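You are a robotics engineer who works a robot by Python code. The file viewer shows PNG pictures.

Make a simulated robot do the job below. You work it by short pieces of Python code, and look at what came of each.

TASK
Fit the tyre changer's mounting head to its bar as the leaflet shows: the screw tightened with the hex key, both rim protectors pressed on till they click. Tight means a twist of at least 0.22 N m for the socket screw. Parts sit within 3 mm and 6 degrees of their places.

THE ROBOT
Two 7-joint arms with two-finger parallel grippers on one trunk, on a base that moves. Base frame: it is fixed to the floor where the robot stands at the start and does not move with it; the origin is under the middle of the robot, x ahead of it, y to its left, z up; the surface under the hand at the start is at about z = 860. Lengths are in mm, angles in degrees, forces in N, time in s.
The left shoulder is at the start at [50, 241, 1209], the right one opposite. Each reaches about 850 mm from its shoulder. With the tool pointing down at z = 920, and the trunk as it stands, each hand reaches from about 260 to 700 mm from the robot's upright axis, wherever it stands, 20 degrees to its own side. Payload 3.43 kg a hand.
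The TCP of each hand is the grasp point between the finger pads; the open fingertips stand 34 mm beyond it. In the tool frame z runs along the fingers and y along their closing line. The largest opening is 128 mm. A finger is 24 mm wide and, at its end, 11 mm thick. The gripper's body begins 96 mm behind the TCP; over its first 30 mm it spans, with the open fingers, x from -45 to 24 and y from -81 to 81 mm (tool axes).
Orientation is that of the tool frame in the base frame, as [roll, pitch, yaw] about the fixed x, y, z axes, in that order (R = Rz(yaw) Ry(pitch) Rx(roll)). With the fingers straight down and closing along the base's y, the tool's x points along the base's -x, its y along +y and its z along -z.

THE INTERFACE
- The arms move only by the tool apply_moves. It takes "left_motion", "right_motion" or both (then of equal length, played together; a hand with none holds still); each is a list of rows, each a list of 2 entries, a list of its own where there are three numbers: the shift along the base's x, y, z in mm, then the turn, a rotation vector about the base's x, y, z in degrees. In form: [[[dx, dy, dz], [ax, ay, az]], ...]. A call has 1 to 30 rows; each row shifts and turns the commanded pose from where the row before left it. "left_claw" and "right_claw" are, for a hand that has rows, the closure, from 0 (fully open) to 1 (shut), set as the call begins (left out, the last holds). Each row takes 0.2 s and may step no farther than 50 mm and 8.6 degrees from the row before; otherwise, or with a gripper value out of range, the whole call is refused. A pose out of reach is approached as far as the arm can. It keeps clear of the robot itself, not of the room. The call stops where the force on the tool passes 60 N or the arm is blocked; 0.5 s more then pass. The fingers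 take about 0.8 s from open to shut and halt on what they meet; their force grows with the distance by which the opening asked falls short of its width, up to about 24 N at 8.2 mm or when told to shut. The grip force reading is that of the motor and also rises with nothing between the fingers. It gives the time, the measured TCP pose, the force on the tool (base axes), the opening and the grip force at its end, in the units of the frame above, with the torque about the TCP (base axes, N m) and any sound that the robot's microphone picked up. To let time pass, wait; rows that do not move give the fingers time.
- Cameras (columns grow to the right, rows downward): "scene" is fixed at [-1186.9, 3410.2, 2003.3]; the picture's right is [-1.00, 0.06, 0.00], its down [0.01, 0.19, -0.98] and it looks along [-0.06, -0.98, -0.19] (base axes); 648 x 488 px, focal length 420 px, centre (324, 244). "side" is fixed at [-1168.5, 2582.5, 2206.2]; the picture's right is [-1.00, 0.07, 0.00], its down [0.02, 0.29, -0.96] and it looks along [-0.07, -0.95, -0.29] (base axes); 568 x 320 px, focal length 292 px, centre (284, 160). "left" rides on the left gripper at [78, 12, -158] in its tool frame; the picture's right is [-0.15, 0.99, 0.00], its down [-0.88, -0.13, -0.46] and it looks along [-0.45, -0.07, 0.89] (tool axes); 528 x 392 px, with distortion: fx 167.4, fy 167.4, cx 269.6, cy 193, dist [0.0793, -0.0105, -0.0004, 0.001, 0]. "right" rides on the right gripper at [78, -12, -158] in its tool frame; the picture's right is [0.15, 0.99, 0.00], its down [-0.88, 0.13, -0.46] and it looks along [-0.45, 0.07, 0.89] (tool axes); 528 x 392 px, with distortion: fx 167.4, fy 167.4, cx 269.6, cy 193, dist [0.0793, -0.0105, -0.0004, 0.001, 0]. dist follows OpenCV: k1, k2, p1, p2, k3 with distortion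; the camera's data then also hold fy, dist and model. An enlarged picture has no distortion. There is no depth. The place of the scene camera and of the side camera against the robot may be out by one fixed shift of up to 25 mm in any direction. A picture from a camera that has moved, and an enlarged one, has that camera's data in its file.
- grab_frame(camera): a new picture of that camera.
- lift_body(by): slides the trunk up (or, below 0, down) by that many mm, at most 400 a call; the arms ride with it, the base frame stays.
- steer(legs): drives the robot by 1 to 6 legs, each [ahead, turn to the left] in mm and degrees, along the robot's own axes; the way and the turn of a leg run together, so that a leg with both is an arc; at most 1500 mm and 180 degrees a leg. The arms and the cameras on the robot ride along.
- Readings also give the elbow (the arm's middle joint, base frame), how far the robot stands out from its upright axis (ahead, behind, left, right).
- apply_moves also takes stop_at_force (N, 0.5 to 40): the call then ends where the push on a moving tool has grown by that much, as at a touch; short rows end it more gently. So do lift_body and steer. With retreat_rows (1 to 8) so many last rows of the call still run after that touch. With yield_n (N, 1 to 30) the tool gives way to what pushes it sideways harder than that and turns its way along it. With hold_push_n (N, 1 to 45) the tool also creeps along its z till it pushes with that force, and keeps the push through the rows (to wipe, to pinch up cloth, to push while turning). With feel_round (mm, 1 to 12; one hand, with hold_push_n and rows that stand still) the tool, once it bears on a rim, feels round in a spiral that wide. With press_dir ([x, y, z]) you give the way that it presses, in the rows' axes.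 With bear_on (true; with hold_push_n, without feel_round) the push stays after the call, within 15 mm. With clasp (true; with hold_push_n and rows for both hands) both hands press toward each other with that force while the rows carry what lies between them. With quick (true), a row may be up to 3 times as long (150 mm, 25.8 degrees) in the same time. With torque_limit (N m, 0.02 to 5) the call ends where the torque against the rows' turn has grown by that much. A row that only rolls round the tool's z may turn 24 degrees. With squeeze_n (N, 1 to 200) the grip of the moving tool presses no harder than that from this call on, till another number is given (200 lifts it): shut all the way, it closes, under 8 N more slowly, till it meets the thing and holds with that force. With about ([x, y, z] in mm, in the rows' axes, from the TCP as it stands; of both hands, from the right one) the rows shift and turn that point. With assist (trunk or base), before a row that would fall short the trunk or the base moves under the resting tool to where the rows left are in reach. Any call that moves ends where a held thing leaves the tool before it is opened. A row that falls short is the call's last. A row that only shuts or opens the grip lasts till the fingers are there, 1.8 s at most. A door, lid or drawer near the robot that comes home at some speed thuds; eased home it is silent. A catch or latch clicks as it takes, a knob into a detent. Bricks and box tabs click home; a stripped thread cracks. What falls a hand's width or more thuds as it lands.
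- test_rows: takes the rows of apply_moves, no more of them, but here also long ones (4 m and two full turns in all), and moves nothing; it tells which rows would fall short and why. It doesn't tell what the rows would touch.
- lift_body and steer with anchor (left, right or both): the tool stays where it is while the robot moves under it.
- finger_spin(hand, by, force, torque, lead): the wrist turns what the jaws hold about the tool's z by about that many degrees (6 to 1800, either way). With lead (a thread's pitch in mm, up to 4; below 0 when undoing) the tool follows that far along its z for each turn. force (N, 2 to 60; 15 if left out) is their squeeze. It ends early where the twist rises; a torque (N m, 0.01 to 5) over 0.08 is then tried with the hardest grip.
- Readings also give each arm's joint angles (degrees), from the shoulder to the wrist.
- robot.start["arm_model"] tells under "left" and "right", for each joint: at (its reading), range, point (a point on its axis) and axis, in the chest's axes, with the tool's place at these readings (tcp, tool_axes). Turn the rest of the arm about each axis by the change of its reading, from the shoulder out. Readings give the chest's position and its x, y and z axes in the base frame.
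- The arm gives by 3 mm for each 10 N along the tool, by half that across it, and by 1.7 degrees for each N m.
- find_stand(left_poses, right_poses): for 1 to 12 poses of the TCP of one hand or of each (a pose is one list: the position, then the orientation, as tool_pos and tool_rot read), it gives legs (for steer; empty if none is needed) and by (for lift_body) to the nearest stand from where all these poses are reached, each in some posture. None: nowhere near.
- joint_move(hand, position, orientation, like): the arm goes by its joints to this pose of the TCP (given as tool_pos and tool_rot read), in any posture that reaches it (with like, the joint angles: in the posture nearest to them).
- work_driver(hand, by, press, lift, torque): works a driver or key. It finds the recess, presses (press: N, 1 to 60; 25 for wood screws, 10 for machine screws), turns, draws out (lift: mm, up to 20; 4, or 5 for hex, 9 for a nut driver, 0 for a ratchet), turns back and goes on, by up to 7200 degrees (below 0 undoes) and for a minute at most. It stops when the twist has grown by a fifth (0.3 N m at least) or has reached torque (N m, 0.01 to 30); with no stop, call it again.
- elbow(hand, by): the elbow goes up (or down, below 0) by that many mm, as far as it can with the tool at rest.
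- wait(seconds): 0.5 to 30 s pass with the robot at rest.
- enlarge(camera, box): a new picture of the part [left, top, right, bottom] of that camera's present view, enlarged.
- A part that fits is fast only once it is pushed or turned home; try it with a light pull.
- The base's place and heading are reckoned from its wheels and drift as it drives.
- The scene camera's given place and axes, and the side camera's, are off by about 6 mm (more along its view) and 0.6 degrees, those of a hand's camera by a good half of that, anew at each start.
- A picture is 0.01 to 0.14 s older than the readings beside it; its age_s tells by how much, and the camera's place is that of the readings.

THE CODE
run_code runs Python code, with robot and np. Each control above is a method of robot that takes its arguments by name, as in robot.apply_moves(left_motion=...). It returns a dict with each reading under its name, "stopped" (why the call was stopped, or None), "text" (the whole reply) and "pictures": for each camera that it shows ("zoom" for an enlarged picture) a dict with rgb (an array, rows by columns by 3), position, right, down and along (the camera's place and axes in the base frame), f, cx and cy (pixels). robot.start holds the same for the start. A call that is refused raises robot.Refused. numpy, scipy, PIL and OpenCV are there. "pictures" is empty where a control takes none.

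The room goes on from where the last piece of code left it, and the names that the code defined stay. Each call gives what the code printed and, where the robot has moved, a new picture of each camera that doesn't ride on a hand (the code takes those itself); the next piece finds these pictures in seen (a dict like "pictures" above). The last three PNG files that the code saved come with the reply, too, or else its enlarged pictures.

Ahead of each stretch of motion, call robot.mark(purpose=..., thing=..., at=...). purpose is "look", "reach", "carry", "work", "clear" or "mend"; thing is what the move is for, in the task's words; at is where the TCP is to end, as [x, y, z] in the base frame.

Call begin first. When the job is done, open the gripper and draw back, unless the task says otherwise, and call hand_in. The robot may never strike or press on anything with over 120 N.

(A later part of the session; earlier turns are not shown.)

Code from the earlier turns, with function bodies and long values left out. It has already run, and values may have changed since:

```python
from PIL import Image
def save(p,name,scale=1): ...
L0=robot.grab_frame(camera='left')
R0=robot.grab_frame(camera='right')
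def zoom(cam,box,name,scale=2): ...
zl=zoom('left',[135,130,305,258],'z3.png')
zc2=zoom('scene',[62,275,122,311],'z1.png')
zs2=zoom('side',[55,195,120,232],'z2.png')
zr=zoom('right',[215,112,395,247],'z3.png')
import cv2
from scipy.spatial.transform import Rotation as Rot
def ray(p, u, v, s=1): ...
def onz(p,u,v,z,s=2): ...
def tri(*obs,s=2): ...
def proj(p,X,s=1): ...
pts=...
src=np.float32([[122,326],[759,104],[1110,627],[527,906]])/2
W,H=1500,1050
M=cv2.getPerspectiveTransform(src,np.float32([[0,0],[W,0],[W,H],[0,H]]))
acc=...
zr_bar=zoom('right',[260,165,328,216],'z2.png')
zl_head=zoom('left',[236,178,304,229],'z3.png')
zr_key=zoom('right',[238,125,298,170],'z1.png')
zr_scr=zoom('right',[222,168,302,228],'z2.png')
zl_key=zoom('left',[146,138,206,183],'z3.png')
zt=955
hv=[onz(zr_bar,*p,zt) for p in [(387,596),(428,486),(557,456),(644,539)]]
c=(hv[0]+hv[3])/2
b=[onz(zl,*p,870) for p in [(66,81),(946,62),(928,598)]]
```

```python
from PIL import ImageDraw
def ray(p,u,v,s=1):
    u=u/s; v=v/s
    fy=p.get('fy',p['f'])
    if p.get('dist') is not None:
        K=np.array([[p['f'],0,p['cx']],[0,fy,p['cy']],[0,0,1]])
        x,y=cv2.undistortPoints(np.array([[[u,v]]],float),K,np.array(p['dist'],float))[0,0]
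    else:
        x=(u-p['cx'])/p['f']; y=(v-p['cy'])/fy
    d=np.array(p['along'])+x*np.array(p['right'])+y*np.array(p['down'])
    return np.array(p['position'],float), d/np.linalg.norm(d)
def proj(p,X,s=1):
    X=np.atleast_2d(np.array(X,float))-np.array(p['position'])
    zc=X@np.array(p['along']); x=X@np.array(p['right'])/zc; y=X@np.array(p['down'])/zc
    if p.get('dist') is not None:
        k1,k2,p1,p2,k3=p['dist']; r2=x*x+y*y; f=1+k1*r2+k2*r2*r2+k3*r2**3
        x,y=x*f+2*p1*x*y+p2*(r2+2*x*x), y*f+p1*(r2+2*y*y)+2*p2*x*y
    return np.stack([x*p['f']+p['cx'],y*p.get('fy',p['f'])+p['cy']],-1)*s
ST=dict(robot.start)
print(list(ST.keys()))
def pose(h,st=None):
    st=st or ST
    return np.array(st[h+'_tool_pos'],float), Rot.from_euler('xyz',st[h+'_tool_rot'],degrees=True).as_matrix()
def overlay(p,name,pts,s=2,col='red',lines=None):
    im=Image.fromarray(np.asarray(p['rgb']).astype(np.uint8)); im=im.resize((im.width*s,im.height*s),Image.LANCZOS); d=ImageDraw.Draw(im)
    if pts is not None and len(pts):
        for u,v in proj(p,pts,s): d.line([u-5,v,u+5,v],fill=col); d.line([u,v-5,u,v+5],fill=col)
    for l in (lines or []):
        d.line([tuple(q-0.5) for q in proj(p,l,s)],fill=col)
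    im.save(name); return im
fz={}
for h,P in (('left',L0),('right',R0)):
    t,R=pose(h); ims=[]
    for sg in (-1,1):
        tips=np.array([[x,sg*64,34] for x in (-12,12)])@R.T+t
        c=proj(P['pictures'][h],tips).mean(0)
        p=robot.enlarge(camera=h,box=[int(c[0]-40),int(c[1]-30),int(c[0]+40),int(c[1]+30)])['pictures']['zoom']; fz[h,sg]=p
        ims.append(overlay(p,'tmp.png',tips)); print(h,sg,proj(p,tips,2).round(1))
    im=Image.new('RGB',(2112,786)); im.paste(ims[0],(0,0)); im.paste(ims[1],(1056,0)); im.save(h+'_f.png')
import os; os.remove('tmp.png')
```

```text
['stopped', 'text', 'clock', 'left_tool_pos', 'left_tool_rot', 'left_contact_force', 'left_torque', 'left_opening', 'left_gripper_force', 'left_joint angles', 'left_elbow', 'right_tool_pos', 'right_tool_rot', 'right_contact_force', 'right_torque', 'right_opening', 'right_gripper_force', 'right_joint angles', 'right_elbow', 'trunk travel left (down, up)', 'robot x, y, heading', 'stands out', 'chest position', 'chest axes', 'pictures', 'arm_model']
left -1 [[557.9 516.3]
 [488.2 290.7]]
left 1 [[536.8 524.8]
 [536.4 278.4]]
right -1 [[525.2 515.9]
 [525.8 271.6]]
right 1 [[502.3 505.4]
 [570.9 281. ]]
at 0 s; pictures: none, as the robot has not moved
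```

View /workdir/runs/start0/left_f.png

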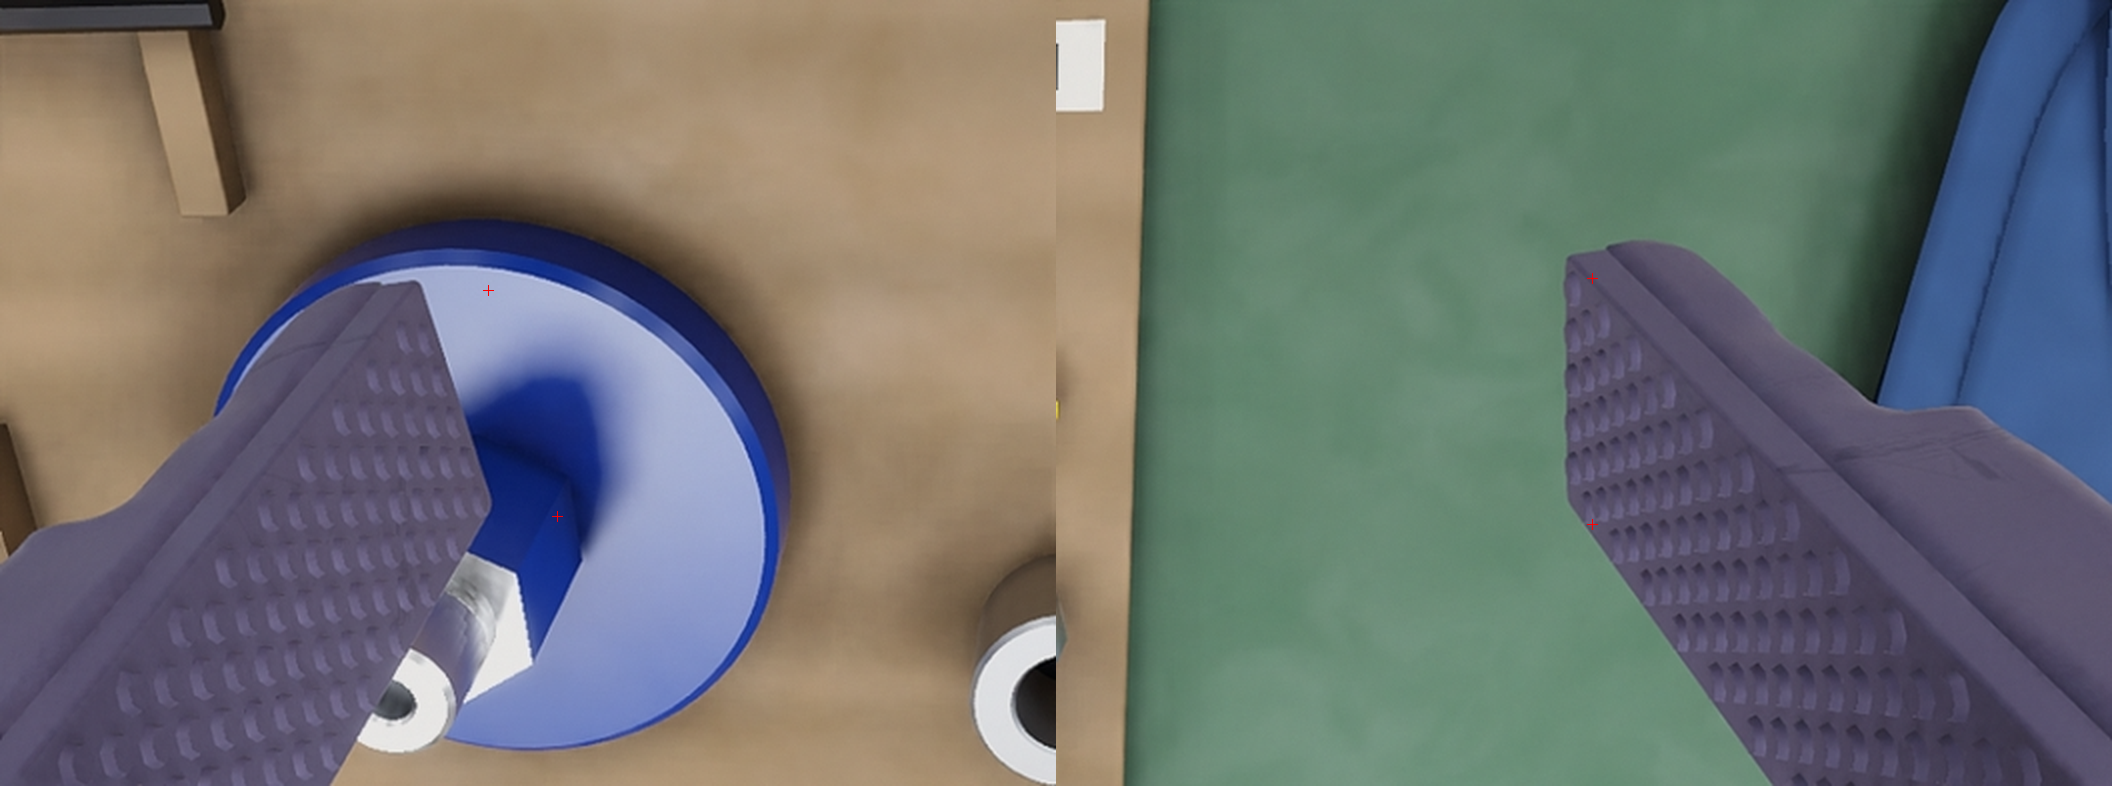

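View /workdir/runs/start0/right_f.png

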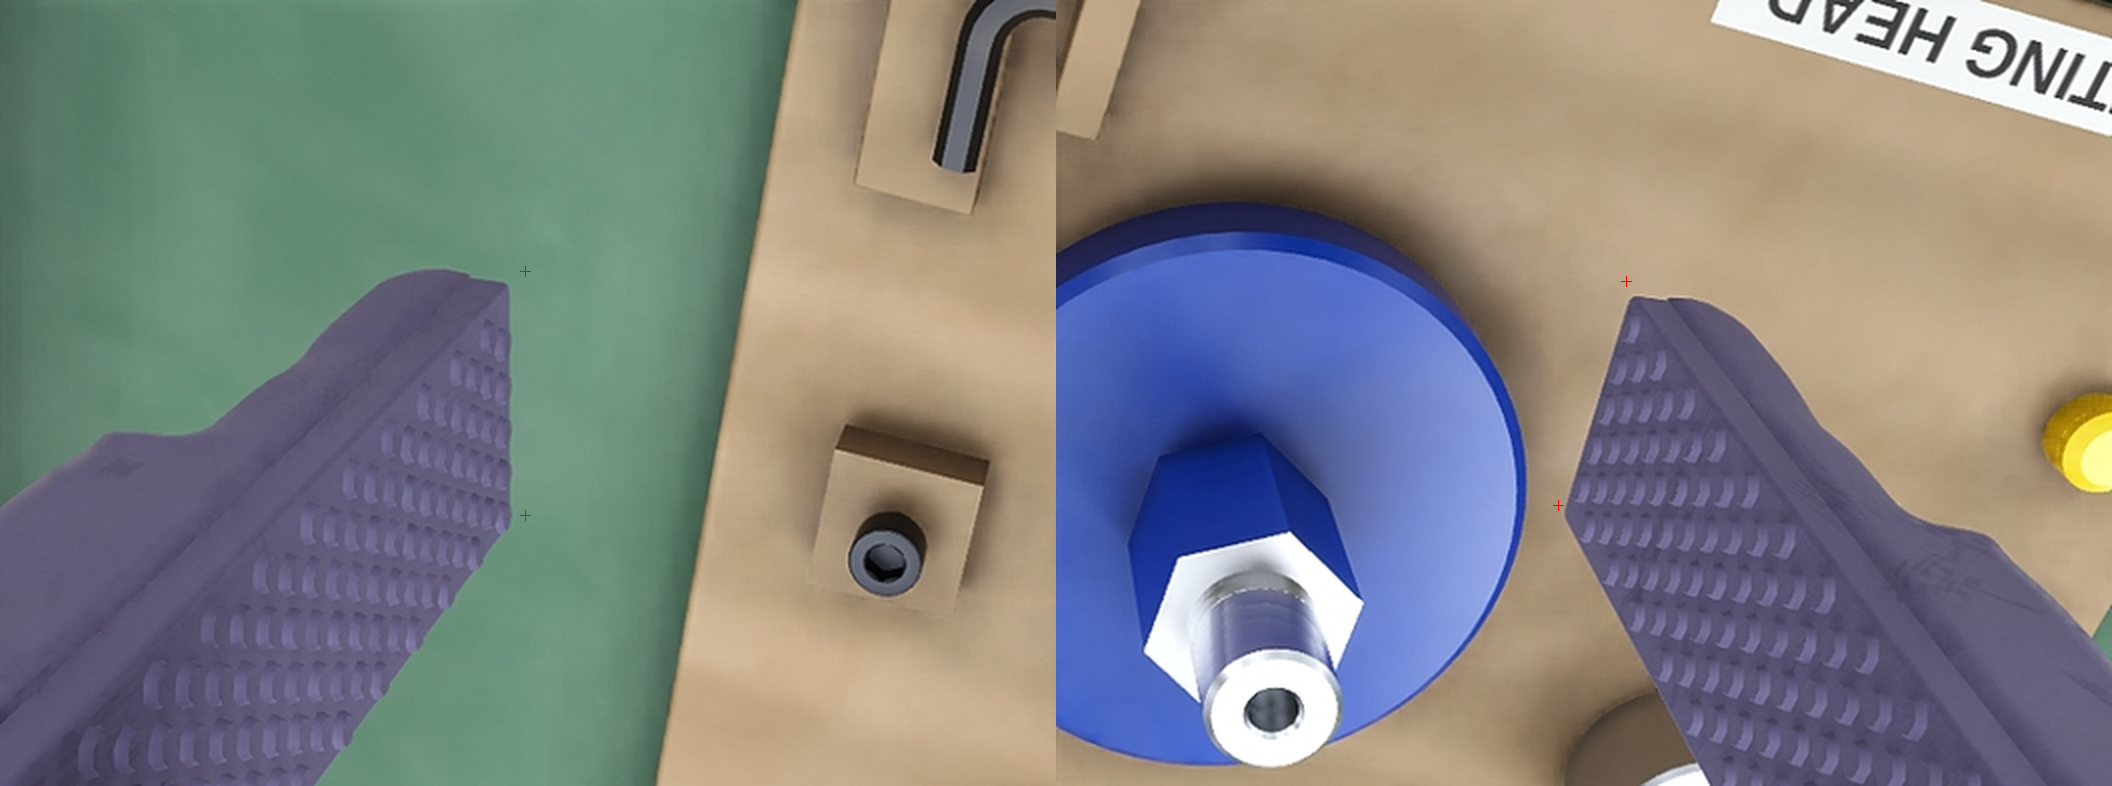

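```python
from scipy.optimize import least_squares
CAL={'left':np.zeros(6),'right':np.zeros(6)}
def tag(p,h,st=None):
    st=st or ST
    p['hand']=h; p['t'],p['R']=pose(h,st); p['open']=st[h+'_opening']; p['clock']=st['clock']; return p
for p in (zl,zl_head,zl_key,fz['left',-1],fz['left',1]): tag(p,'left')
for p in (zr,zr_bar,zr_key,zr_scr,fz['right',-1],fz['right',1]): tag(p,'right')
def cor(p,cal=None):
    if 'hand' not in p or p.get('cor'): return p
    c=(cal or CAL)[p['hand']]
    B=np.stack([p['right'],p['down'],p['along']],1)
    B2=B@Rot.from_rotvec(np.radians(c[3:])).as_matrix()
    q=dict(p); q['position']=np.array(p['position'])+B@c[:3]; q['right'],q['down'],q['along']=B2.T; q['cor']=True
    return q
OBS=[]  # pic,name,u,v (2x), sigma px
def add(p,sig=1.5,**k):
    for n,(u,v) in k.items(): OBS.append((p,n,u,v,sig))
add(zl,c1=(66,81),c2=(946,62),c3=(928,598),washer=(450,574),screw=(220,404),l1=(610,82),l2=(926,75),l3=(925,118),l4=(615,125))
add(zr,c1=(164,41),c2=(990,285),c3=(713,751),c4=(61,608),washer=(290,624),screw=(181,409),l1=(691,210),l2=(969,291),l3=(949,328),l4=(675,251))
add(zl_key,2,r1=(99,224),r2=(251,221),r3=(362,588),s1=(721,211),s2=(790,208),s3=(872,576),s4=(808,577),eight=(518,315))
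add(zr_key,2,r1=(146,94),r2=(312,141),r3=(220,547),s1=(805,283),s2=(878,303),s3=(757,692),s4=(692,675),eight=(574,329))
add(zl_head,2,c3=(790,757),boss=(409,472),stud1=(624,368),stud2=(607,630),pfar=(162,750))
add(zr,pfar=(500,692),stud2=(710,691))
add(zr_bar,2,bar=(538,664)); add(fz['left',-1],4,bar=(393,701))
add(zr_scr,2,washer=(536,670),screw=(293,197))
FOBS=[(fz['left',-1],-1,-1,493,507),(fz['left',-1],1,-1,419,281),(fz['left',1],-1,1,512,501),(fz['left',1],1,1,510,256),
(fz['right',-1],-1,-1,511,528),(fz['right',-1],1,-1,508,283),(fz['right',1],-1,1,510,516),(fz['right',1],1,1,576,296)]
PT={}; FP=np.array([12,0,34.]); ZB=[None]
def BA(verbose=True):
    global FP
    names=sorted({o[1] for o in OBS})
    for n in names:
        if n not in PT:
            o=[o for o in OBS if o[1]==n]
            PT[n]=tri(*[(cor(q[0]),q[2],q[3]) for q in o])[0] if len({(q[0]['hand'],q[0]['clock']) for q in o})>1 else onz(cor(o[0][0]),o[0][2],o[0][3],900)
    x0=np.concatenate([CAL['left'],CAL['right'],FP]+[PT[n] for n in names])
    P0={n:PT[n].copy() for n in names}
    def res(x):
        cal={'left':x[:6],'right':x[6:12]}; fp=x[12:15]; P={n:x[15+3*i:18+3*i] for i,n in enumerate(names)}
        r=[];cache={}
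        for p,n,u,v,s in OBS:
            if id(p) not in cache: cache[id(p)]=cor(p,cal)
            r+=list((proj(cache[id(p)],P[n],2)[0]-(u,v))/s)
        for p,sx,sy,u,v in FOBS:
            X=p['R']@np.array([sx*fp[0],sy*(p['open']/2+fp[1]),fp[2]])+p['t']
            r+=list((proj(cor(p,cal),X,2)[0]-(u,v))/2.5)
        for c in cal.values(): r+=list(c[:3]/3)+list(c[3:]/0.35)
        r+=list((fp-[12,0,34])/[1,1.5,0.7])
        zb=np.mean([P[n][2] for n in ('c1','c2','c3','c4')])
        r+=[(P[n][2]-zb)/0.3 for n in ('c1','c2','c3','c4','l1','l2','l3','l4')]
        if ZB[0]: r.append((zb-ZB[0])/0.3)
        zs=np.mean([P[n][2] for n in ('r1','r2','r3','s1','s2','s3','s4')]); r+=[(P[n][2]-zs)/0.3 for n in ('r1','r2','r3','s1','s2','s3','s4')]
        r+=[(P[n][2]-P0[n][2])/100 for n in names]
        return np.array(r)
    s=least_squares(res,x0,loss='soft_l1',f_scale=2); x=s.x
    sd=np.sqrt(np.diag(np.linalg.inv(s.jac.T@s.jac)))
    CAL['left']=x[:6];CAL['right']=x[6:12];FP=x[12:15]
    for i,n in enumerate(names): PT[n]=x[15+3*i:18+3*i]
    if verbose:
        print('L',x[:6].round(2),sd[:6].round(2));print('R',x[6:12].round(2),sd[6:12].round(2));print('FP',FP.round(2),'rms',np.sqrt(np.mean(s.fun**2)).round(2))
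        for i,n in enumerate(names): print(n,PT[n].round(1),sd[15+3*i:18+3*i].round(1))
        for i,o in enumerate(OBS):
            e=s.fun[2*i:2*i+2]
            if np.abs(e).max()>2.5: print('outl',i,o[0]['hand'],o[0]['clock'],o[1],e.round(1))
np.set_printoptions(suppress=True,linewidth=160)
BA()
```

```text
L [3.79 1.38 2.43 0.01 0.14 0.21] [0.59 0.74 2.06 0.18 0.14 0.08]
R [-0.11 -0.91 -1.03  0.04  0.13  0.08] [0.82 0.79 2.1  0.19 0.2  0.09]
FP [11.88  1.35 33.94] rms 0.47
bar [ 520.9 -142.3  978.6] [1.5 0.7 2.5]
boss [592.3  -9.7 900. ] [ 62.   14.2 100. ]
c1 [ 337.5 -309.2  872.7] [1.4 1.5 3.2]
c2 [390.5 105.  872.7] [1.5 1.1 3.2]
c3 [704.4  65.1 872.7] [3.1 1.1 3.2]
c4 [ 651.6 -349.1  872.8] [3.2 2.1 3.2]
eight [ 383.2 -225.   893.3] [1.3 0.8 2.8]
l1 [376.1 -53.9 872.7] [1.5 0.8 3.2]
l2 [394.9  95.4 872.8] [1.5 1.1 3.2]
l3 [414.8  93.3 872.8] [1.6 1.1 3.2]
l4 [396.3 -56.  872.7] [1.5 0.8 3.2]
pfar [671.1 -83.8 883.1] [2.7 1.  3.5]
r1 [ 360.  -292.9  884.6] [1.3 1.1 2.9]
r2 [ 363.2 -267.7  884.6] [1.3 1.  2.9]
r3 [ 426.8 -275.9  884.7] [1.4 1.1 2.9]
s1 [ 373.1 -190.3  884.5] [1.3 0.8 2.8]
s2 [ 374.4 -178.7  884.5] [1.3 0.7 2.8]
s3 [ 438.1 -186.7  884.6] [1.5 0.8 2.8]
s4 [ 436.7 -197.7  884.7] [1.5 0.8 2.8]
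screw [ 501.6 -285.9  902.5] [1.8 1.2 3.3]
stud1 [573.2  40.2 900. ] [ 58.    3.9 100. ]
stud2 [635.7  28.  905.9] [2.5 0.9 3.4]
washer [ 640.7 -214.9  877.4] [2.6 1.2 3.6]
at 0 s; pictures: none, as the robot has not moved
```

```python
RD=np.diag([-1.,1,-1])
def Rz(a): return Rot.from_euler('z',a,degrees=True).as_matrix()
def Rv(v): return Rot.from_rotvec(np.radians(np.array(v,float))).as_matrix()
def down(psi): return Rz(psi)@RD
from scipy.spatial.transform import Slerp
from scipy.ndimage import gaussian_filter1d
def plan(start,wps,vmax=35,wmax=7.5,n=None,blend=15):
    P=[np.array(start[0],float)]+[np.array(w[0],float) for w in wps]; Rs=[start[1]]+[w[1] for w in wps]
    RR=Rot.from_matrix(np.array(Rs))
    seg=[max(np.linalg.norm(P[i+1]-P[i])/vmax,np.degrees((RR[i+1]*RR[i].inv()).magnitude())/wmax,1e-3) for i in range(len(P)-1)]
    T=np.concatenate([[0],np.cumsum(seg)]); tot=T[-1]
    if n is None: n=max(2,int(np.ceil(tot+ (2 if tot>1.5 else 1))))
    w=np.array([min(1,(i+0.75)/2.5,(n-i-0.25)/2.5) for i in range(n)]); s=np.concatenate([[0],np.cumsum(w)])/w.sum()*tot; s[-1]=tot
    tt=np.linspace(0,tot,801); PP=np.stack([np.interp(tt,T,[p[k] for p in P]) for k in range(3)],1)
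    if len(P)>2 and blend:
        sg=blend/vmax/tot*800; ext=np.concatenate([2*PP[0]-PP[:0:-1],PP,2*PP[-1]-PP[-2::-1]]); PP=gaussian_filter1d(ext,sg,axis=0)[800:1601]
    ps=np.stack([np.interp(s,tt,PP[:,k]) for k in range(3)],1); rs=Slerp(T,RR)(np.clip(s,0,tot))
    return [[(ps[i+1]-ps[i]).round(3).tolist(),np.degrees((rs[i+1]*rs[i].inv()).as_rotvec()).round(3).tolist()] for i in range(n)]
Z=[[0,0,0],[0,0,0]]
def upd(r,hs=('left','right'),full=False):
    ST.update({k:v for k,v in r.items() if k!='pictures'})
    if full: print(r['text']); return r
    keys=('left_','right_','trunk','robot x','stands','chest','clock')
    for l in r['text'].split('\n'):
        if not l.startswith(keys) or l.startswith(tuple(h+'_' for h in hs)) and 'elbow' not in l or l.startswith('clock'): print(l)
    return r
def rows2(left=None,right=None,**k):
    a={}
    if left: a['left_motion']=plan(pose('left'),left,**k)
    if right: a['right_motion']=plan(pose('right'),right,**k)
    if left and right and 'n' not in k:
        n=max(len(v) for v in a.values()); return rows2(left,right,n=n,**k)
    return a
def go(left=None,right=None,pk={},**k):
    a=rows2(left,right,**pk); return upd(robot.apply_moves(**a,**k),[h for h,w in (('left',left),('right',right)) if w])
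def claw(mm): return 1-mm/128
q=cor(zl_head)
for nm,(u,v,z) in dict(boss=(409,472,904),bl=(292,470,903),br=(528,470,903),hl=(343,472,903),hr=(476,472,903),s1=(624,368,905),s2=(607,630,905),in1=(664,400,885),in2=(658,470,885),in3=(661,550,885),knob=(680,104,880),tail=(640,682,875)).items(): print(nm,onz(q,u,v,z).round(1))
print(robot.test_rows(left_motion=plan(pose('left'),[((596,6,990),down(-11))]))['text'])
rw=plan(pose('left'),[((596,6,990),down(-11)),((596,6,906),down(-11)),((590,0,1030),down(-11)),((505,-141,1035),down(82)),((505,-141,985),down(82))],n=30)
print(robot.test_rows(left_motion=rw)['text'])
rw=plan(pose('right'),[((641,-215,990),down(0)),((641,-215,903),down(0)),((630,-215,1030),down(0)),((520,-141,1035),down(0))],n=30)
print(robot.test_rows(right_motion=rw)['text'])
rw=plan(pose('left'),[((672,-84,990),down(0)),((672,-84,903),down(0))],n=30)
print(robot.test_rows(left_motion=rw)['text'])
rw=plan(pose('right'),[((672,-84,990),down(0)),((672,-84,903),down(0))],n=30)
print(robot.test_rows(right_motion=rw))
```

```text
boss [589.8  -9.2 904. ]
bl [586.1 -34.4 903. ]
br [593.7  16.3 903. ]
hl [588.3 -23.5 903. ]
hr [592.6   5.1 903. ]
s1 [570.3  40.3 905. ]
s2 [636.8  27.8 905. ]
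in1 [591.4  47.3 885. ]
in2 [609.4  43.7 885. ]
in3 [630.9  41.7 885. ]
knob [522.6  59.4 880. ]
tail [674.7  31.7 875. ]
every row is in reach
left hand would fall short: row 25, 26, 27, 28 (row 25: the arm would meet the robot's body; short by 6.0 mm and 4.0 degrees; no clear posture reaches the last pose from here; it does with the base 200.0 mm ahead and 0.0 to the left; it does with the tool turned by [-2.0, -15.0, 0.0] degrees about the base axes; with assist the robot looks for a place from which the rows are in reach)
right hand would fall short: row 10, 11, 12, 13, 14, 15, 17 (row 10: joint 1, 2 at its end (1 is at the shoulder); short by 6.0 mm and 0.0 degrees; another posture of the arm reaches the last pose; with assist the robot looks for a place from which the rows are in reach)
left hand would fall short: row 18, 19, 20, 21, 22, 23, 24, 25 (row 18: the arm is stretched; short by 18.0 mm and 0.0 degrees; no clear posture reaches the last pose from here; it does with the base 200.0 mm ahead and 0.0 to the left; with assist the robot looks for a place from which the rows are in reach)
{'stopped': None, 'text': 'right hand would fall short: row 11, 12, 13, 14, 15, 16, 17, 18, 19, 20, 21, 22, 23, 24, 25, 29 (row 11: joint 1, 2 at its end (1 is at the shoulder); short by 8.0 mm and 0.0 degrees; no clear posture reaches the last pose from here; it does with the base 100.0 mm ahead and 0.0 to the left; it does with the tool turned by [21.0, -21.0, 0.0] degrees about the base axes; with assist the robot looks for a place from which the rows are in reach)', 'right hand would fall short': 'row 11, 12, 13, 14, 15, 16, 17, 18, 19, 20, 21, 22, 23, 24, 25, 29 (row 11: joint 1, 2 at its end (1 is at the shoulder); short by 8.0 mm and 0.0 degrees; no clear posture reaches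 the last pose from here; it does with the base 100.0 mm ahead and 0.0 to the left; it does with the tool turned by [21.0, -21.0, 0.0] degrees about the base axes; with assist the robot looks for a place from which the rows are in reach)', 'pictures': {}}
at 0 s; pictures: scene, side
```

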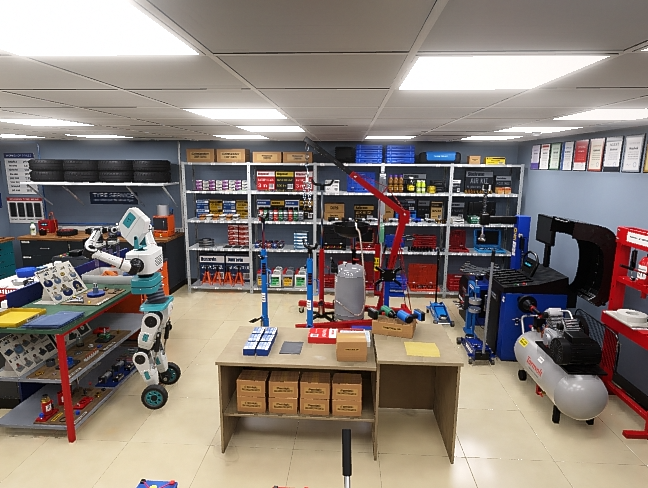

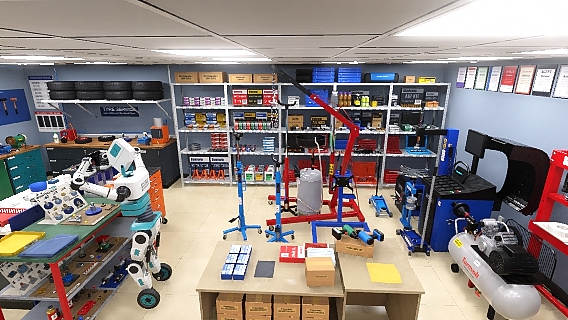

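```python
pl=cor(tag(L0['pictures']['left'],'left')); pr=cor(tag(R0['pictures']['right'],'right'))
print('edge',[onz(pr,u,v,860).round() for u,v in [(100,68),(400,175),(750,277),(1000,345)]])
print('edge',[onz(pl,u,v,860).round() for u,v in [(100,249),(400,250),(600,248),(960,229)]])
print('wheel',tri((pl,440,141),(pr,605,133)),tri((pl,560,121),(pr,730,152)))
print('bin',tri((pl,128,275),(pr,325,180)), [onz(pr,u,v,970).round() for u,v in [(298,180),(305,400),(0,75)]])
print(robot.find_stand(left_poses=[[596,6,906,180,0,169],[505,-141,985,180,0,-98],[480,62,905,180,0,180]],right_poses=[[672,-84,903,180,0,180],[641,-215,903,180,0,180],[385,-225,915,180,0,180]])['text'])
AM=robot.start['arm_model']
def fk(h,q):
    m=AM[h]; R=np.eye(3); t=np.zeros(3); pts=[]
    for i in range(7):
        p=np.array(m['point'][i]); Ri=Rv(np.array(m['axis'][i])*(q[i]-m['at'][i])); pts.append(R@p+t)
        t=R@(p-Ri@p)+t; R=R@Ri
    return R@np.array(m['tcp'])+t, R@np.array(m['tool_axes']).T, pts
def ik(h,P,R,q0,chest,w=0.02):
    rg=np.array(AM[h]['range']); q0=np.clip(q0,rg[:,0]+.01,rg[:,1]-.01)
    def f(q):
        p,r,_=fk(h,q); return np.concatenate([p+chest-P,np.degrees(Rot.from_matrix(r@R.T).as_rotvec())*5,(q-q0)*w])
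    s=least_squares(f,q0,bounds=(rg[:,0],rg[:,1])); return s.x,np.linalg.norm(s.fun[:6]),fk(h,s.x)[2][3]+chest
z=zoom('scene',[20,190,220,420],'z1.png')
```

```text
edge [array([ 246., -704.,  860.]), array([ 285., -413.,  860.]), array([338.,  59., 860.]), array([389., 437., 860.])]
edge [array([ 269., -529.,  860.]), array([ 315., -143.,  860.]), array([353., 138., 860.]), array([411., 597., 860.])]
wheel (array([ 143.6, -127.1,  497.1]), [1.7, 1.7]) (array([148.5, 123.4, 516.2]), [0.2, 0.2])
bin (array([ 303.7, -485.1,  889.5]), [1.1, 1.1]) [array([ 308., -467.,  970.]), array([ 551., -504.,  970.]), array([ 276., -677.,  970.])]
legs: None
by: None
2.12 times; it has an f, cx and cy of its own
at 0 s; pictures: scene, side, z1.png
```

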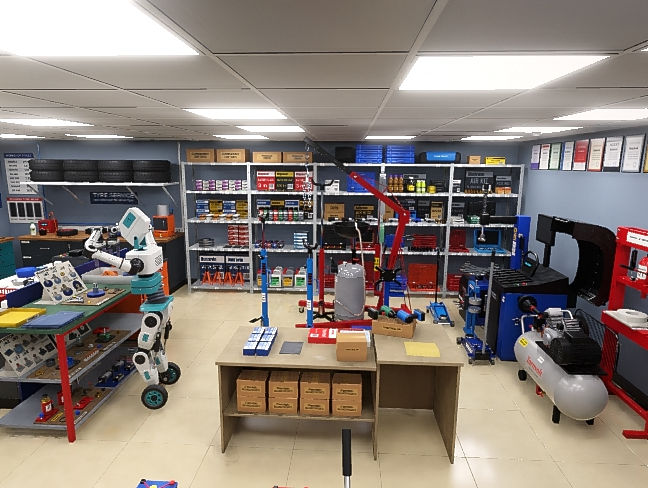

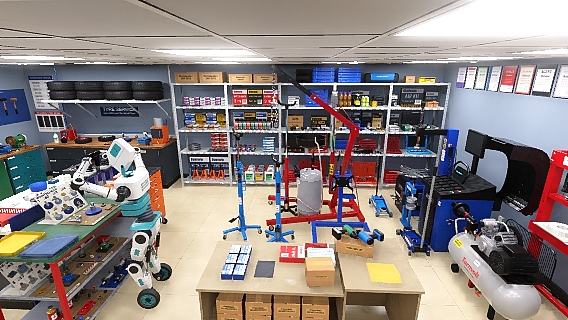

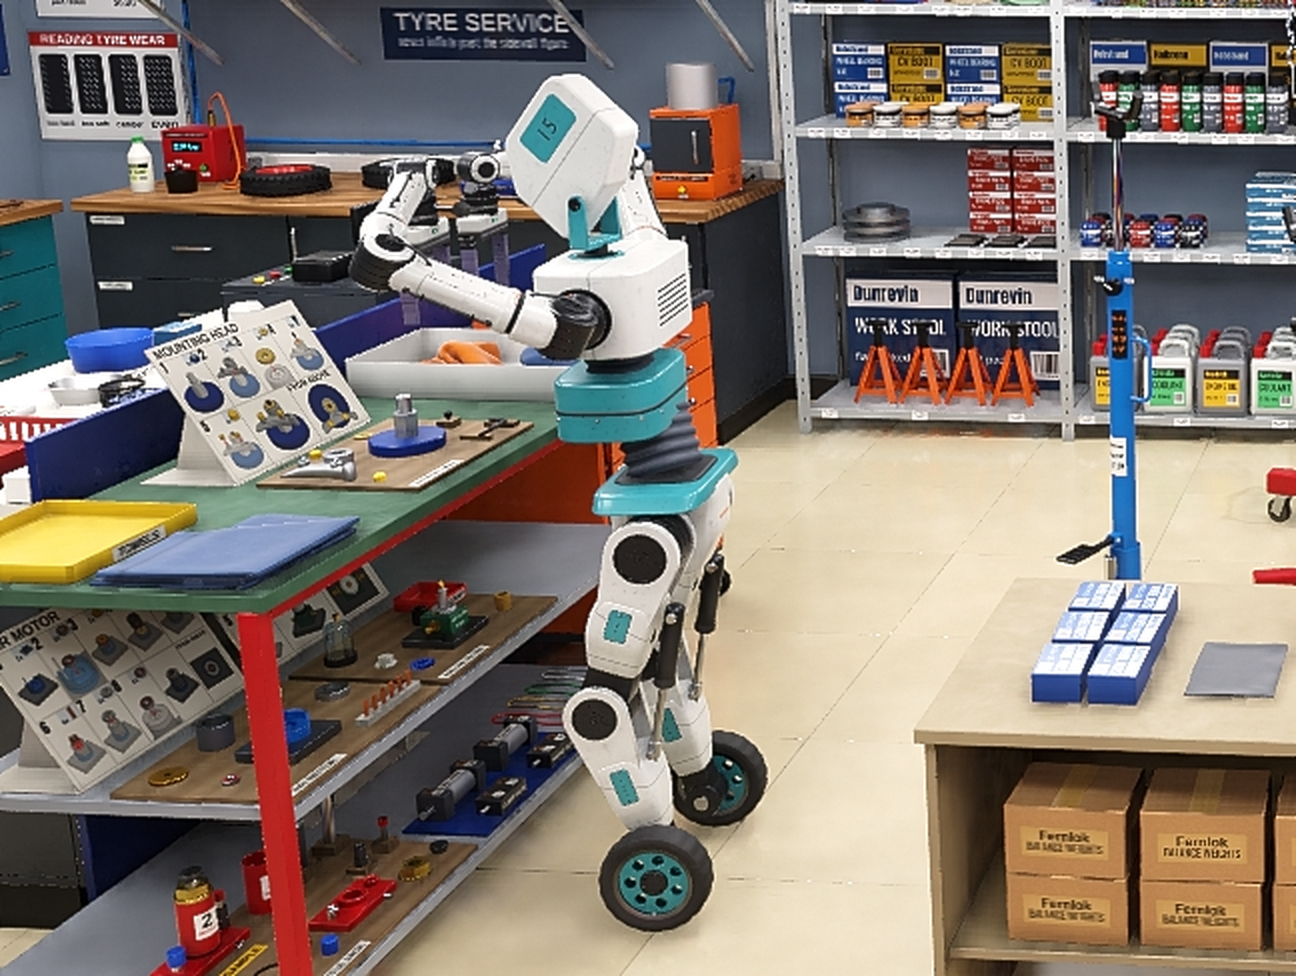

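```python
def virt(wps,a,th):
    t=np.radians(th); p=np.array([a*np.sin(t)/t,a*(1-np.cos(t))/t,0]) if th else np.array([a,0,0.])
    return [(Rz(-th)@(np.array(P,float)-p),Rz(-th)@R) for P,R in wps]
def longrows(h,wps):
    P,R=pose(h); out=[]
    for p,r in wps:
        out.append([(np.array(p,float)-P).tolist(),np.degrees(Rot.from_matrix(r@R.T).as_rotvec()).tolist()]); P,R=np.array(p,float),r
    return out
def horiz(d,up=1):
    z=Rz(d)@[1,0,0]; y=np.array([0,0,up*1.]); return np.stack([np.cross(y,z),y,z],1)
def keyuse(d,up=1,z=1028):
    R=horiz(d,up); return (np.array([520,-142,z])-R@np.array([up*60,0,24]),R)
for a,th in ((70,0),(80,-8),(90,-10)):
    print('==',a,th)
    for nm,h,w in [('head','left',[((596,6,990),down(-11)),((596,6,906),down(-11)),((590,0,1030),down(-11)),((505,-141,1035),down(82)),((505,-141,985),down(82))]),
        ('pfarL','left',[((672,-84,990),down(0)),((672,-84,903),down(0))]),
        ('pfarR','right',[((672,-84,990),down(0)),((672,-84,903),down(0))]),
        ('wash','right',[((641,-215,990),down(0)),((641,-215,903),down(0)),((630,-215,1030),down(0)),((520,-141,1035),down(0))]),
        ('key+','right',[((383,-215,990),down(83)),((383,-215,913),down(83)),((383,-215,1000),down(83)),keyuse(80,1,1050),keyuse(80),keyuse(55),keyuse(30)]),
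        ('key-','right',[((383,-215,990),down(-97)),((383,-215,913),down(-97)),((383,-215,1000),down(-97)),keyuse(80,-1,1050),keyuse(80,-1),keyuse(55,-1),keyuse(30,-1)])]:
        print(nm,robot.test_rows(**{h+'_motion':longrows(h,virt(w,a,th))})['text'][:260])
```

```text
== 70 0
head every row is in reach
pfarL left hand would fall short: row 1, 2 (row 1: the arm would meet the robot's body; short by 53.0 mm and 0.0 degrees; no clear posture reaches the last pose from here; it does with the base 100.0 mm ahead and 0.0 to the left; it does with the tool turned by [0.0
pfarR right hand would fall short: row 1, 2 (row 1: joint 1, 2 at its end (1 is at the shoulder); short by 172.0 mm and 0.0 degrees; another posture of the arm reaches the last pose; with assist the robot looks for a place from which the rows are in reach)
wash right hand would fall short: row 1, 2, 3, 4 (row 1: joint 1, 2 at its end (1 is at the shoulder); short by 45.0 mm and 0.0 degrees; another posture of the arm reaches the last pose; with assist the robot looks for a place from which the rows are in reach)
key+ right hand would fall short: row 4, 5, 6, 7 (row 4: joint 1, 5 at its end (1 is at the shoulder); short by 81.0 mm and 49.0 degrees; another posture of the arm reaches the last pose; with assist the robot looks for a place from which the rows are in reach)
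key- right hand would fall short: row 4, 5, 6, 7 (row 4: joint 1, 5 at its end (1 is at the shoulder); short by 82.0 mm and 49.0 degrees; another posture of the arm reaches the last pose; with assist the robot looks for a place from which the rows are in reach)
== 80 -8
head every row is in reach
pfarL every row is in reach
pfarR right hand would fall short: row 1, 2 (row 1: joint 1, 2 at its end (1 is at the shoulder); short by 239.0 mm and 5.0 degrees; another posture of the arm reaches the last pose; with assist the robot looks for a place from which the rows are in reach)
wash right hand would fall short: row 1, 2, 3, 4 (row 1: joint 1, 2 at its end (1 is at the shoulder); short by 122.0 mm and 3.0 degrees; another posture of the arm reaches the last pose; with assist the robot looks for a place from which the rows are in reach)
key+ right hand would fall short: row 4, 5, 6, 7 (row 4: joint 1, 5 at its end (1 is at the shoulder); short by 94.0 mm and 57.0 degrees; another posture of the arm reaches the last pose; with assist the robot looks for a place from which the rows are in reach)
key- right hand would fall short: row 4, 5, 6, 7 (row 4: joint 1, 5 at its end (1 is at the shoulder); short by 94.0 mm and 57.0 degrees; another posture of the arm reaches the last pose; with assist the robot looks for a place from which the rows are in reach)
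== 90 -10
head every row is in reach
pfarL every row is in reach
pfarR right hand would fall short: row 1, 2 (row 1: joint 1, 2 at its end (1 is at the shoulder); short by 251.0 mm and 6.0 degrees; another posture of the arm reaches the last pose; with assist the robot looks for a place from which the rows are in reach)
wash right hand would fall short: row 1, 2, 3, 4 (row 1: joint 1, 2 at its end (1 is at the shoulder); short by 135.0 mm and 4.0 degrees; another posture of the arm reaches the last pose; with assist the robot looks for a place from which the rows are in reach)
key+ right hand would fall short: row 4, 5, 6, 7 (row 4: joint 1, 5 at its end (1 is at the shoulder); short by 95.0 mm and 57.0 degrees; another posture of the arm reaches the last pose; with assist the robot looks for a place from which the rows are in reach)
key- right hand would fall short: row 4, 5, 6, 7 (row 4: joint 1, 5 at its end (1 is at the shoulder); short by 95.0 mm and 57.0 degrees; another posture of the arm reaches the last pose; with assist the robot looks for a place from which the rows are in reach)
at 0 s; pictures: scene, side
```

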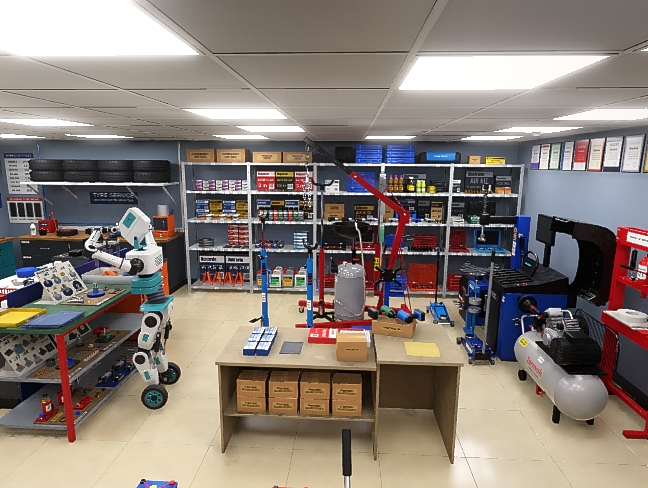

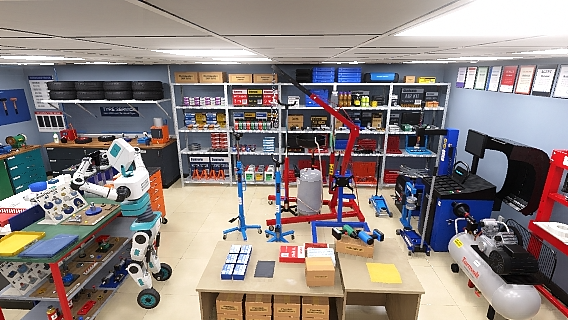

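```python
ch=np.array([0,0,1209.4])
a,th=85,-8
q=np.array([110,20,-80,60,110,-100,50.])
for nm,w in [('wash',((641,-215,990),down(-8))),('wash',((641,-215,903),down(-8))),('bar',((520,-141,1035),down(-8))),('screw',((501,-286,925),down(-8))),('bar',((520,-141,1035),down(-8))),
   ('key',((383,-215,990),down(83))),('key',((383,-215,913),down(83))),('key',((383,-215,1000),down(83))),('u100',keyuse(100)),('u80',keyuse(80)),('u55',keyuse(55)),('u30',keyuse(30)),('u10',keyuse(10))]:
    P,R=virt([w],a,th)[0]; q,e,el=ik('right',P,R,q,ch); print(nm,q.round(),round(e,1),el.round(),'wrist',(P-236*R[:,2]).round())
q=np.array(AM['left']['at'])
for nm,w in [('head',((596,6,906),down(-11))),('bar',((505,-141,1035),down(82))),('bar',((505,-141,985),down(82))),('pn',((480,62,905),down(0))),('pf',((672,-84,903),down(0))),('st',((470,-170,1030),down(0)))]:
    P,R=virt([w],a,th)[0]; q,e,el=ik('left',P,R,q,ch); print(nm,q.round(),round(e,1),el.round())
```

```text
wash [ 94.  19. -95.  63.  95. -89.  44.] 0.0 [ 349. -322. 1230.] wrist [ 580. -130. 1226.]
wash [ 86.  18. -98.  61.  91. -81.  43.] 0.0 [ 350. -318. 1187.] wrist [ 580. -130. 1139.]
bar [101.  24. -92.  96. 100. -91.  71.] 0.0 [ 336. -351. 1262.] wrist [ 450.  -73. 1271.]
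screw [  91.   48. -101.  105.   88.  -81.   57.] 0.0 [ 274. -457. 1211.] wrist [ 451. -219. 1161.]
bar [101.  24. -93.  96. 100. -90.  71.] 0.0 [ 335. -351. 1265.] wrist [ 450.  -73. 1271.]
key [ 97.  49. -94. 132.  94. -88.  -8.] 0.0 [ 268. -461. 1236.] wrist [ 324. -166. 1226.]
key [  88.   48. -101.  131.   81.  -81.   -7.] 0.0 [ 273. -457. 1198.] wrist [ 324. -166. 1149.]
key [ 98.  49. -93. 132.  96. -89.  -8.] 0.0 [ 268. -461. 1240.] wrist [ 324. -166. 1236.]
u100 [ 61.  29. -64.  50. 154. -91.  -8.] 0.0 [ 300. -373. 1080.] wrist [ 587. -303. 1028.]
u80 [ 49.  46. -59.  79. 157. -61.  -7.] 0.0 [ 227. -454. 1069.] wrist [ 501. -336. 1028.]
u55 [ 28.  60. -48. 108. 163. -26. -14.] 0.0 [ 141. -503. 1069.] wrist [ 385. -333. 1028.]
u30 [ -0.  56. -29. 129. 153.  10. -17.] 0.0 [  68. -492. 1027.] wrist [ 282. -282. 1028.]
u10 [ -9.  41. -32. 139. 140.  36. -26.] 0.0 [  31. -436.  968.] wrist [ 221. -212. 1028.]
head [ 88.  21. -99.  82.  89. -80.  59.] 0.0 [ 346.  333. 1195.]
bar [105.  -2. -97.  77. 106. -86. 167.] 0.0 [ 350.  213. 1285.]
bar [ 100.   -2. -100.   78.  102.  -82.  168.] 0.0 [ 355.  212. 1260.]
pn [  98.   34. -113.  116.   88.  -71.   89.] 0.0 [ 316.  398. 1240.]
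pf [  87.   -7. -103.   33.   99.  -80.   48.] 0.1 [ 354.  181. 1187.]
st [104.  -7. -96.  77. 105. -86.  91.] 0.0 [ 347.  186. 1282.]
at 0 s; pictures: none, as the robot has not moved
```

```python
robot.mark(purpose='reach',thing='mounting head',at=[594,6,985])
r=upd(robot.steer(legs=[[88,-9]]),full=True)
```

```text
clock: 4.0
left_tool_pos: [434.1, -0.1, 1223.9]
left_tool_rot: [180.0, -0.1, 173.7]
left_contact_force: [-0.2, 0.2, 0.3]
left_torque: [0.01, 0.01, 0.03]
left_opening: 127.9
left_gripper_force: 0.1
left_joint angles: [117.6, 18.3, -76.6, 92.2, 118.7, -109.2, 82.1]
left_elbow: [408.5, 278.7, 1351.4]
right_tool_pos: [407.5, -273.8, 1192.0]
right_tool_rot: [-179.9, 0.0, 173.5]
right_contact_force: [-1.0, -0.5, 0.2]
right_torque: [-0.04, -0.02, 0.02]
right_opening: 128.0
right_gripper_force: 0.0
right_joint angles: [-29.6, 134.3, 56.1, 107.6, 130.7, -92.7, 50.4]
right_elbow: [183.0, -471.7, 1397.8]
trunk travel left (down, up): [-380.0, 21.0]
robot x, y, heading: [61.4, -1.6, -6.5]
stands out: [423.0, 280.0, 383.0, 524.0]
chest position: [60.9, -2.5, 1209.1]
chest axes: [[0.9938, -0.1112, 0.0], [0.1112, 0.9938, 0.0], [0.0, 0.0, 1.0]]
stops so far: 1
stopped in leg 1: the robot was blocked (the scanner: something stands in the base's way); the commanded pose is now the measured one
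at 4 s; pictures: scene, side
```

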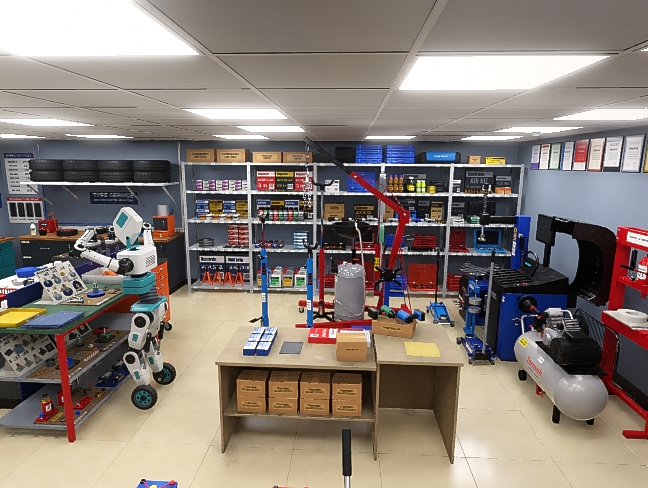

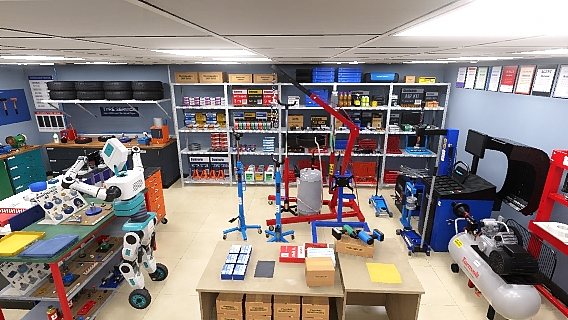

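```python
from scipy.ndimage import map_coordinates, gaussian_filter
def full(h):
    return tag(robot.grab_frame(camera=h)['pictures'][h],h)
def look(h,X,w=80,F=None):
    F=F or full(h); c=proj(cor(F),X)[0]; hh=w*392/528
    l=int(round(np.clip(c[0]-w/2,0,528-w))); t=int(round(np.clip(c[1]-hh/2,0,392-hh)))
    return tag(robot.enlarge(camera=h,box=[l,t,l+int(w),t+int(hh)])['pictures']['zoom'],h)
def samp(p,X):
    sh=X.shape[:-1]; uv=proj(cor(p),X.reshape(-1,3))-0.5; im=np.asarray(p['rgb']).astype(float)
    return np.stack([map_coordinates(im[...,c],[uv[:,1],uv[:,0]],order=3,mode='constant') for c in range(3)],-1).reshape(*sh,3)
def ortho(p,X,half,n=500):
    # picture: right = +y, down = +x
    g=(np.arange(n)+0.5)/n*2*half-half; yy,xx=np.meshgrid(g,g)
    return Image.fromarray(np.clip(samp(p,np.stack([X[0]+xx,X[1]+yy,np.full_like(xx,X[2])],-1)),0,255).astype(np.uint8))
def circ(p,X,r,dr=2.5,pol=0,ang=(0,360),it=3,fixr=False,w=(1,1,1)):
    X=np.array(X,float); a=np.radians(np.linspace(*ang,90,endpoint=False)); U=np.stack([np.cos(a),np.sin(a),0*a],1)
    for k in range(it):
        d=dr if k==0 else max(0.6,dr/2**k); rr=np.linspace(r-d,r+d,61)
        S=samp(p,X+U[:,None]*rr[None,:,None]); G=np.gradient(S,axis=1)
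        g=np.linalg.norm(G,axis=2) if pol==0 else pol*(G@np.array(w,float))
        e=X+U*rr[g.argmax(1)][:,None]; r0=r
        s=least_squares(lambda q:np.append(np.hypot(e[:,0]-q[0],e[:,1]-q[1])-(r0 if fixr else q[2]),(q[2]-r0)*1e-3),[X[0],X[1],r],loss='cauchy',f_scale=0.15)
        X[:2]=s.x[:2]; r=s.x[2]
    return X,r,np.median(np.abs(s.fun)),e
def oshow(p,X,half,cs=(),e=None,n=400):
    im=ortho(p,X,half,n); d=ImageDraw.Draw(im); k=n/2/half
    f=lambda Q:((Q[1]-X[1])*k+n/2,(Q[0]-X[0])*k+n/2)
    for C,r in cs:
        u,v=f(C); d.ellipse([u-r*k,v-r*k,u+r*k,v+r*k],outline='red'); d.line([u-4,v,u+4,v],fill='red'); d.line([u,v-4,u,v+4],fill='red')
    if e is not None:
        for Q in e: d.point(f(Q),fill='cyan')
    return im
def mont(ims,name,cols=3):
    w=max(i.width for i in ims);h=max(i.height for i in ims);cols=min(cols,len(ims)); M=Image.new('RGB',(w*cols,h*((len(ims)+cols-1)//cols)))
    for i,m in enumerate(ims): M.paste(m,(w*(i%cols),h*(i//cols)))
    M.save(name)
PT['boss']=np.array([590.5,-9.3,903])
FE={'boss':(24.5,-1),'washer':(19,-1),'bar':(12.5,-1),'screw':(8,0)}
ims=[];V1={}
for h,ns in (('left',['boss','washer','bar','screw']),('right',['boss','washer','bar','screw'])):
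    F=full(h)
    for n in ns:
        p=look(h,PT[n],70,F); X,r,m,e=circ(p,PT[n],FE[n][0],pol=FE[n][1]); V1[h,n]=(p,X); print(h,n,X.round(2),round(r,2),round(m,2)); ims.append(oshow(p,X,32,[(X,r)],e))
mont(ims,'m.png',4)
for nm,h,w in [('head','left',[((596,6,990),down(-11)),((596,6,906),down(-11)),((590,0,1030),down(-11)),((505,-141,1035),down(82)),((505,-141,985),down(82))])]:
    print(nm,robot.test_rows(**{h+'_motion':longrows(h,w)})['text'][:400])
```

```text
left boss [593.17  -8.42 903.  ] 24.73 0.02
left washer [ 642.7  -214.71  877.45] 18.87 0.1
left bar [ 522.18 -142.06  978.62] 13.74 0.1
left screw [ 503.5  -286.65  902.45] 8.09 0.07
right boss [588.8   -7.74 903.  ] 25.11 0.24
right washer [ 640.32 -215.5   877.45] 18.88 0.11
right bar [ 520.36 -142.35  978.62] 12.64 0.19
right screw [ 501.63 -286.69  902.45] 8.0 0.09
head every row is in reach
at 4 s; pictures: scene, side, m.png
```

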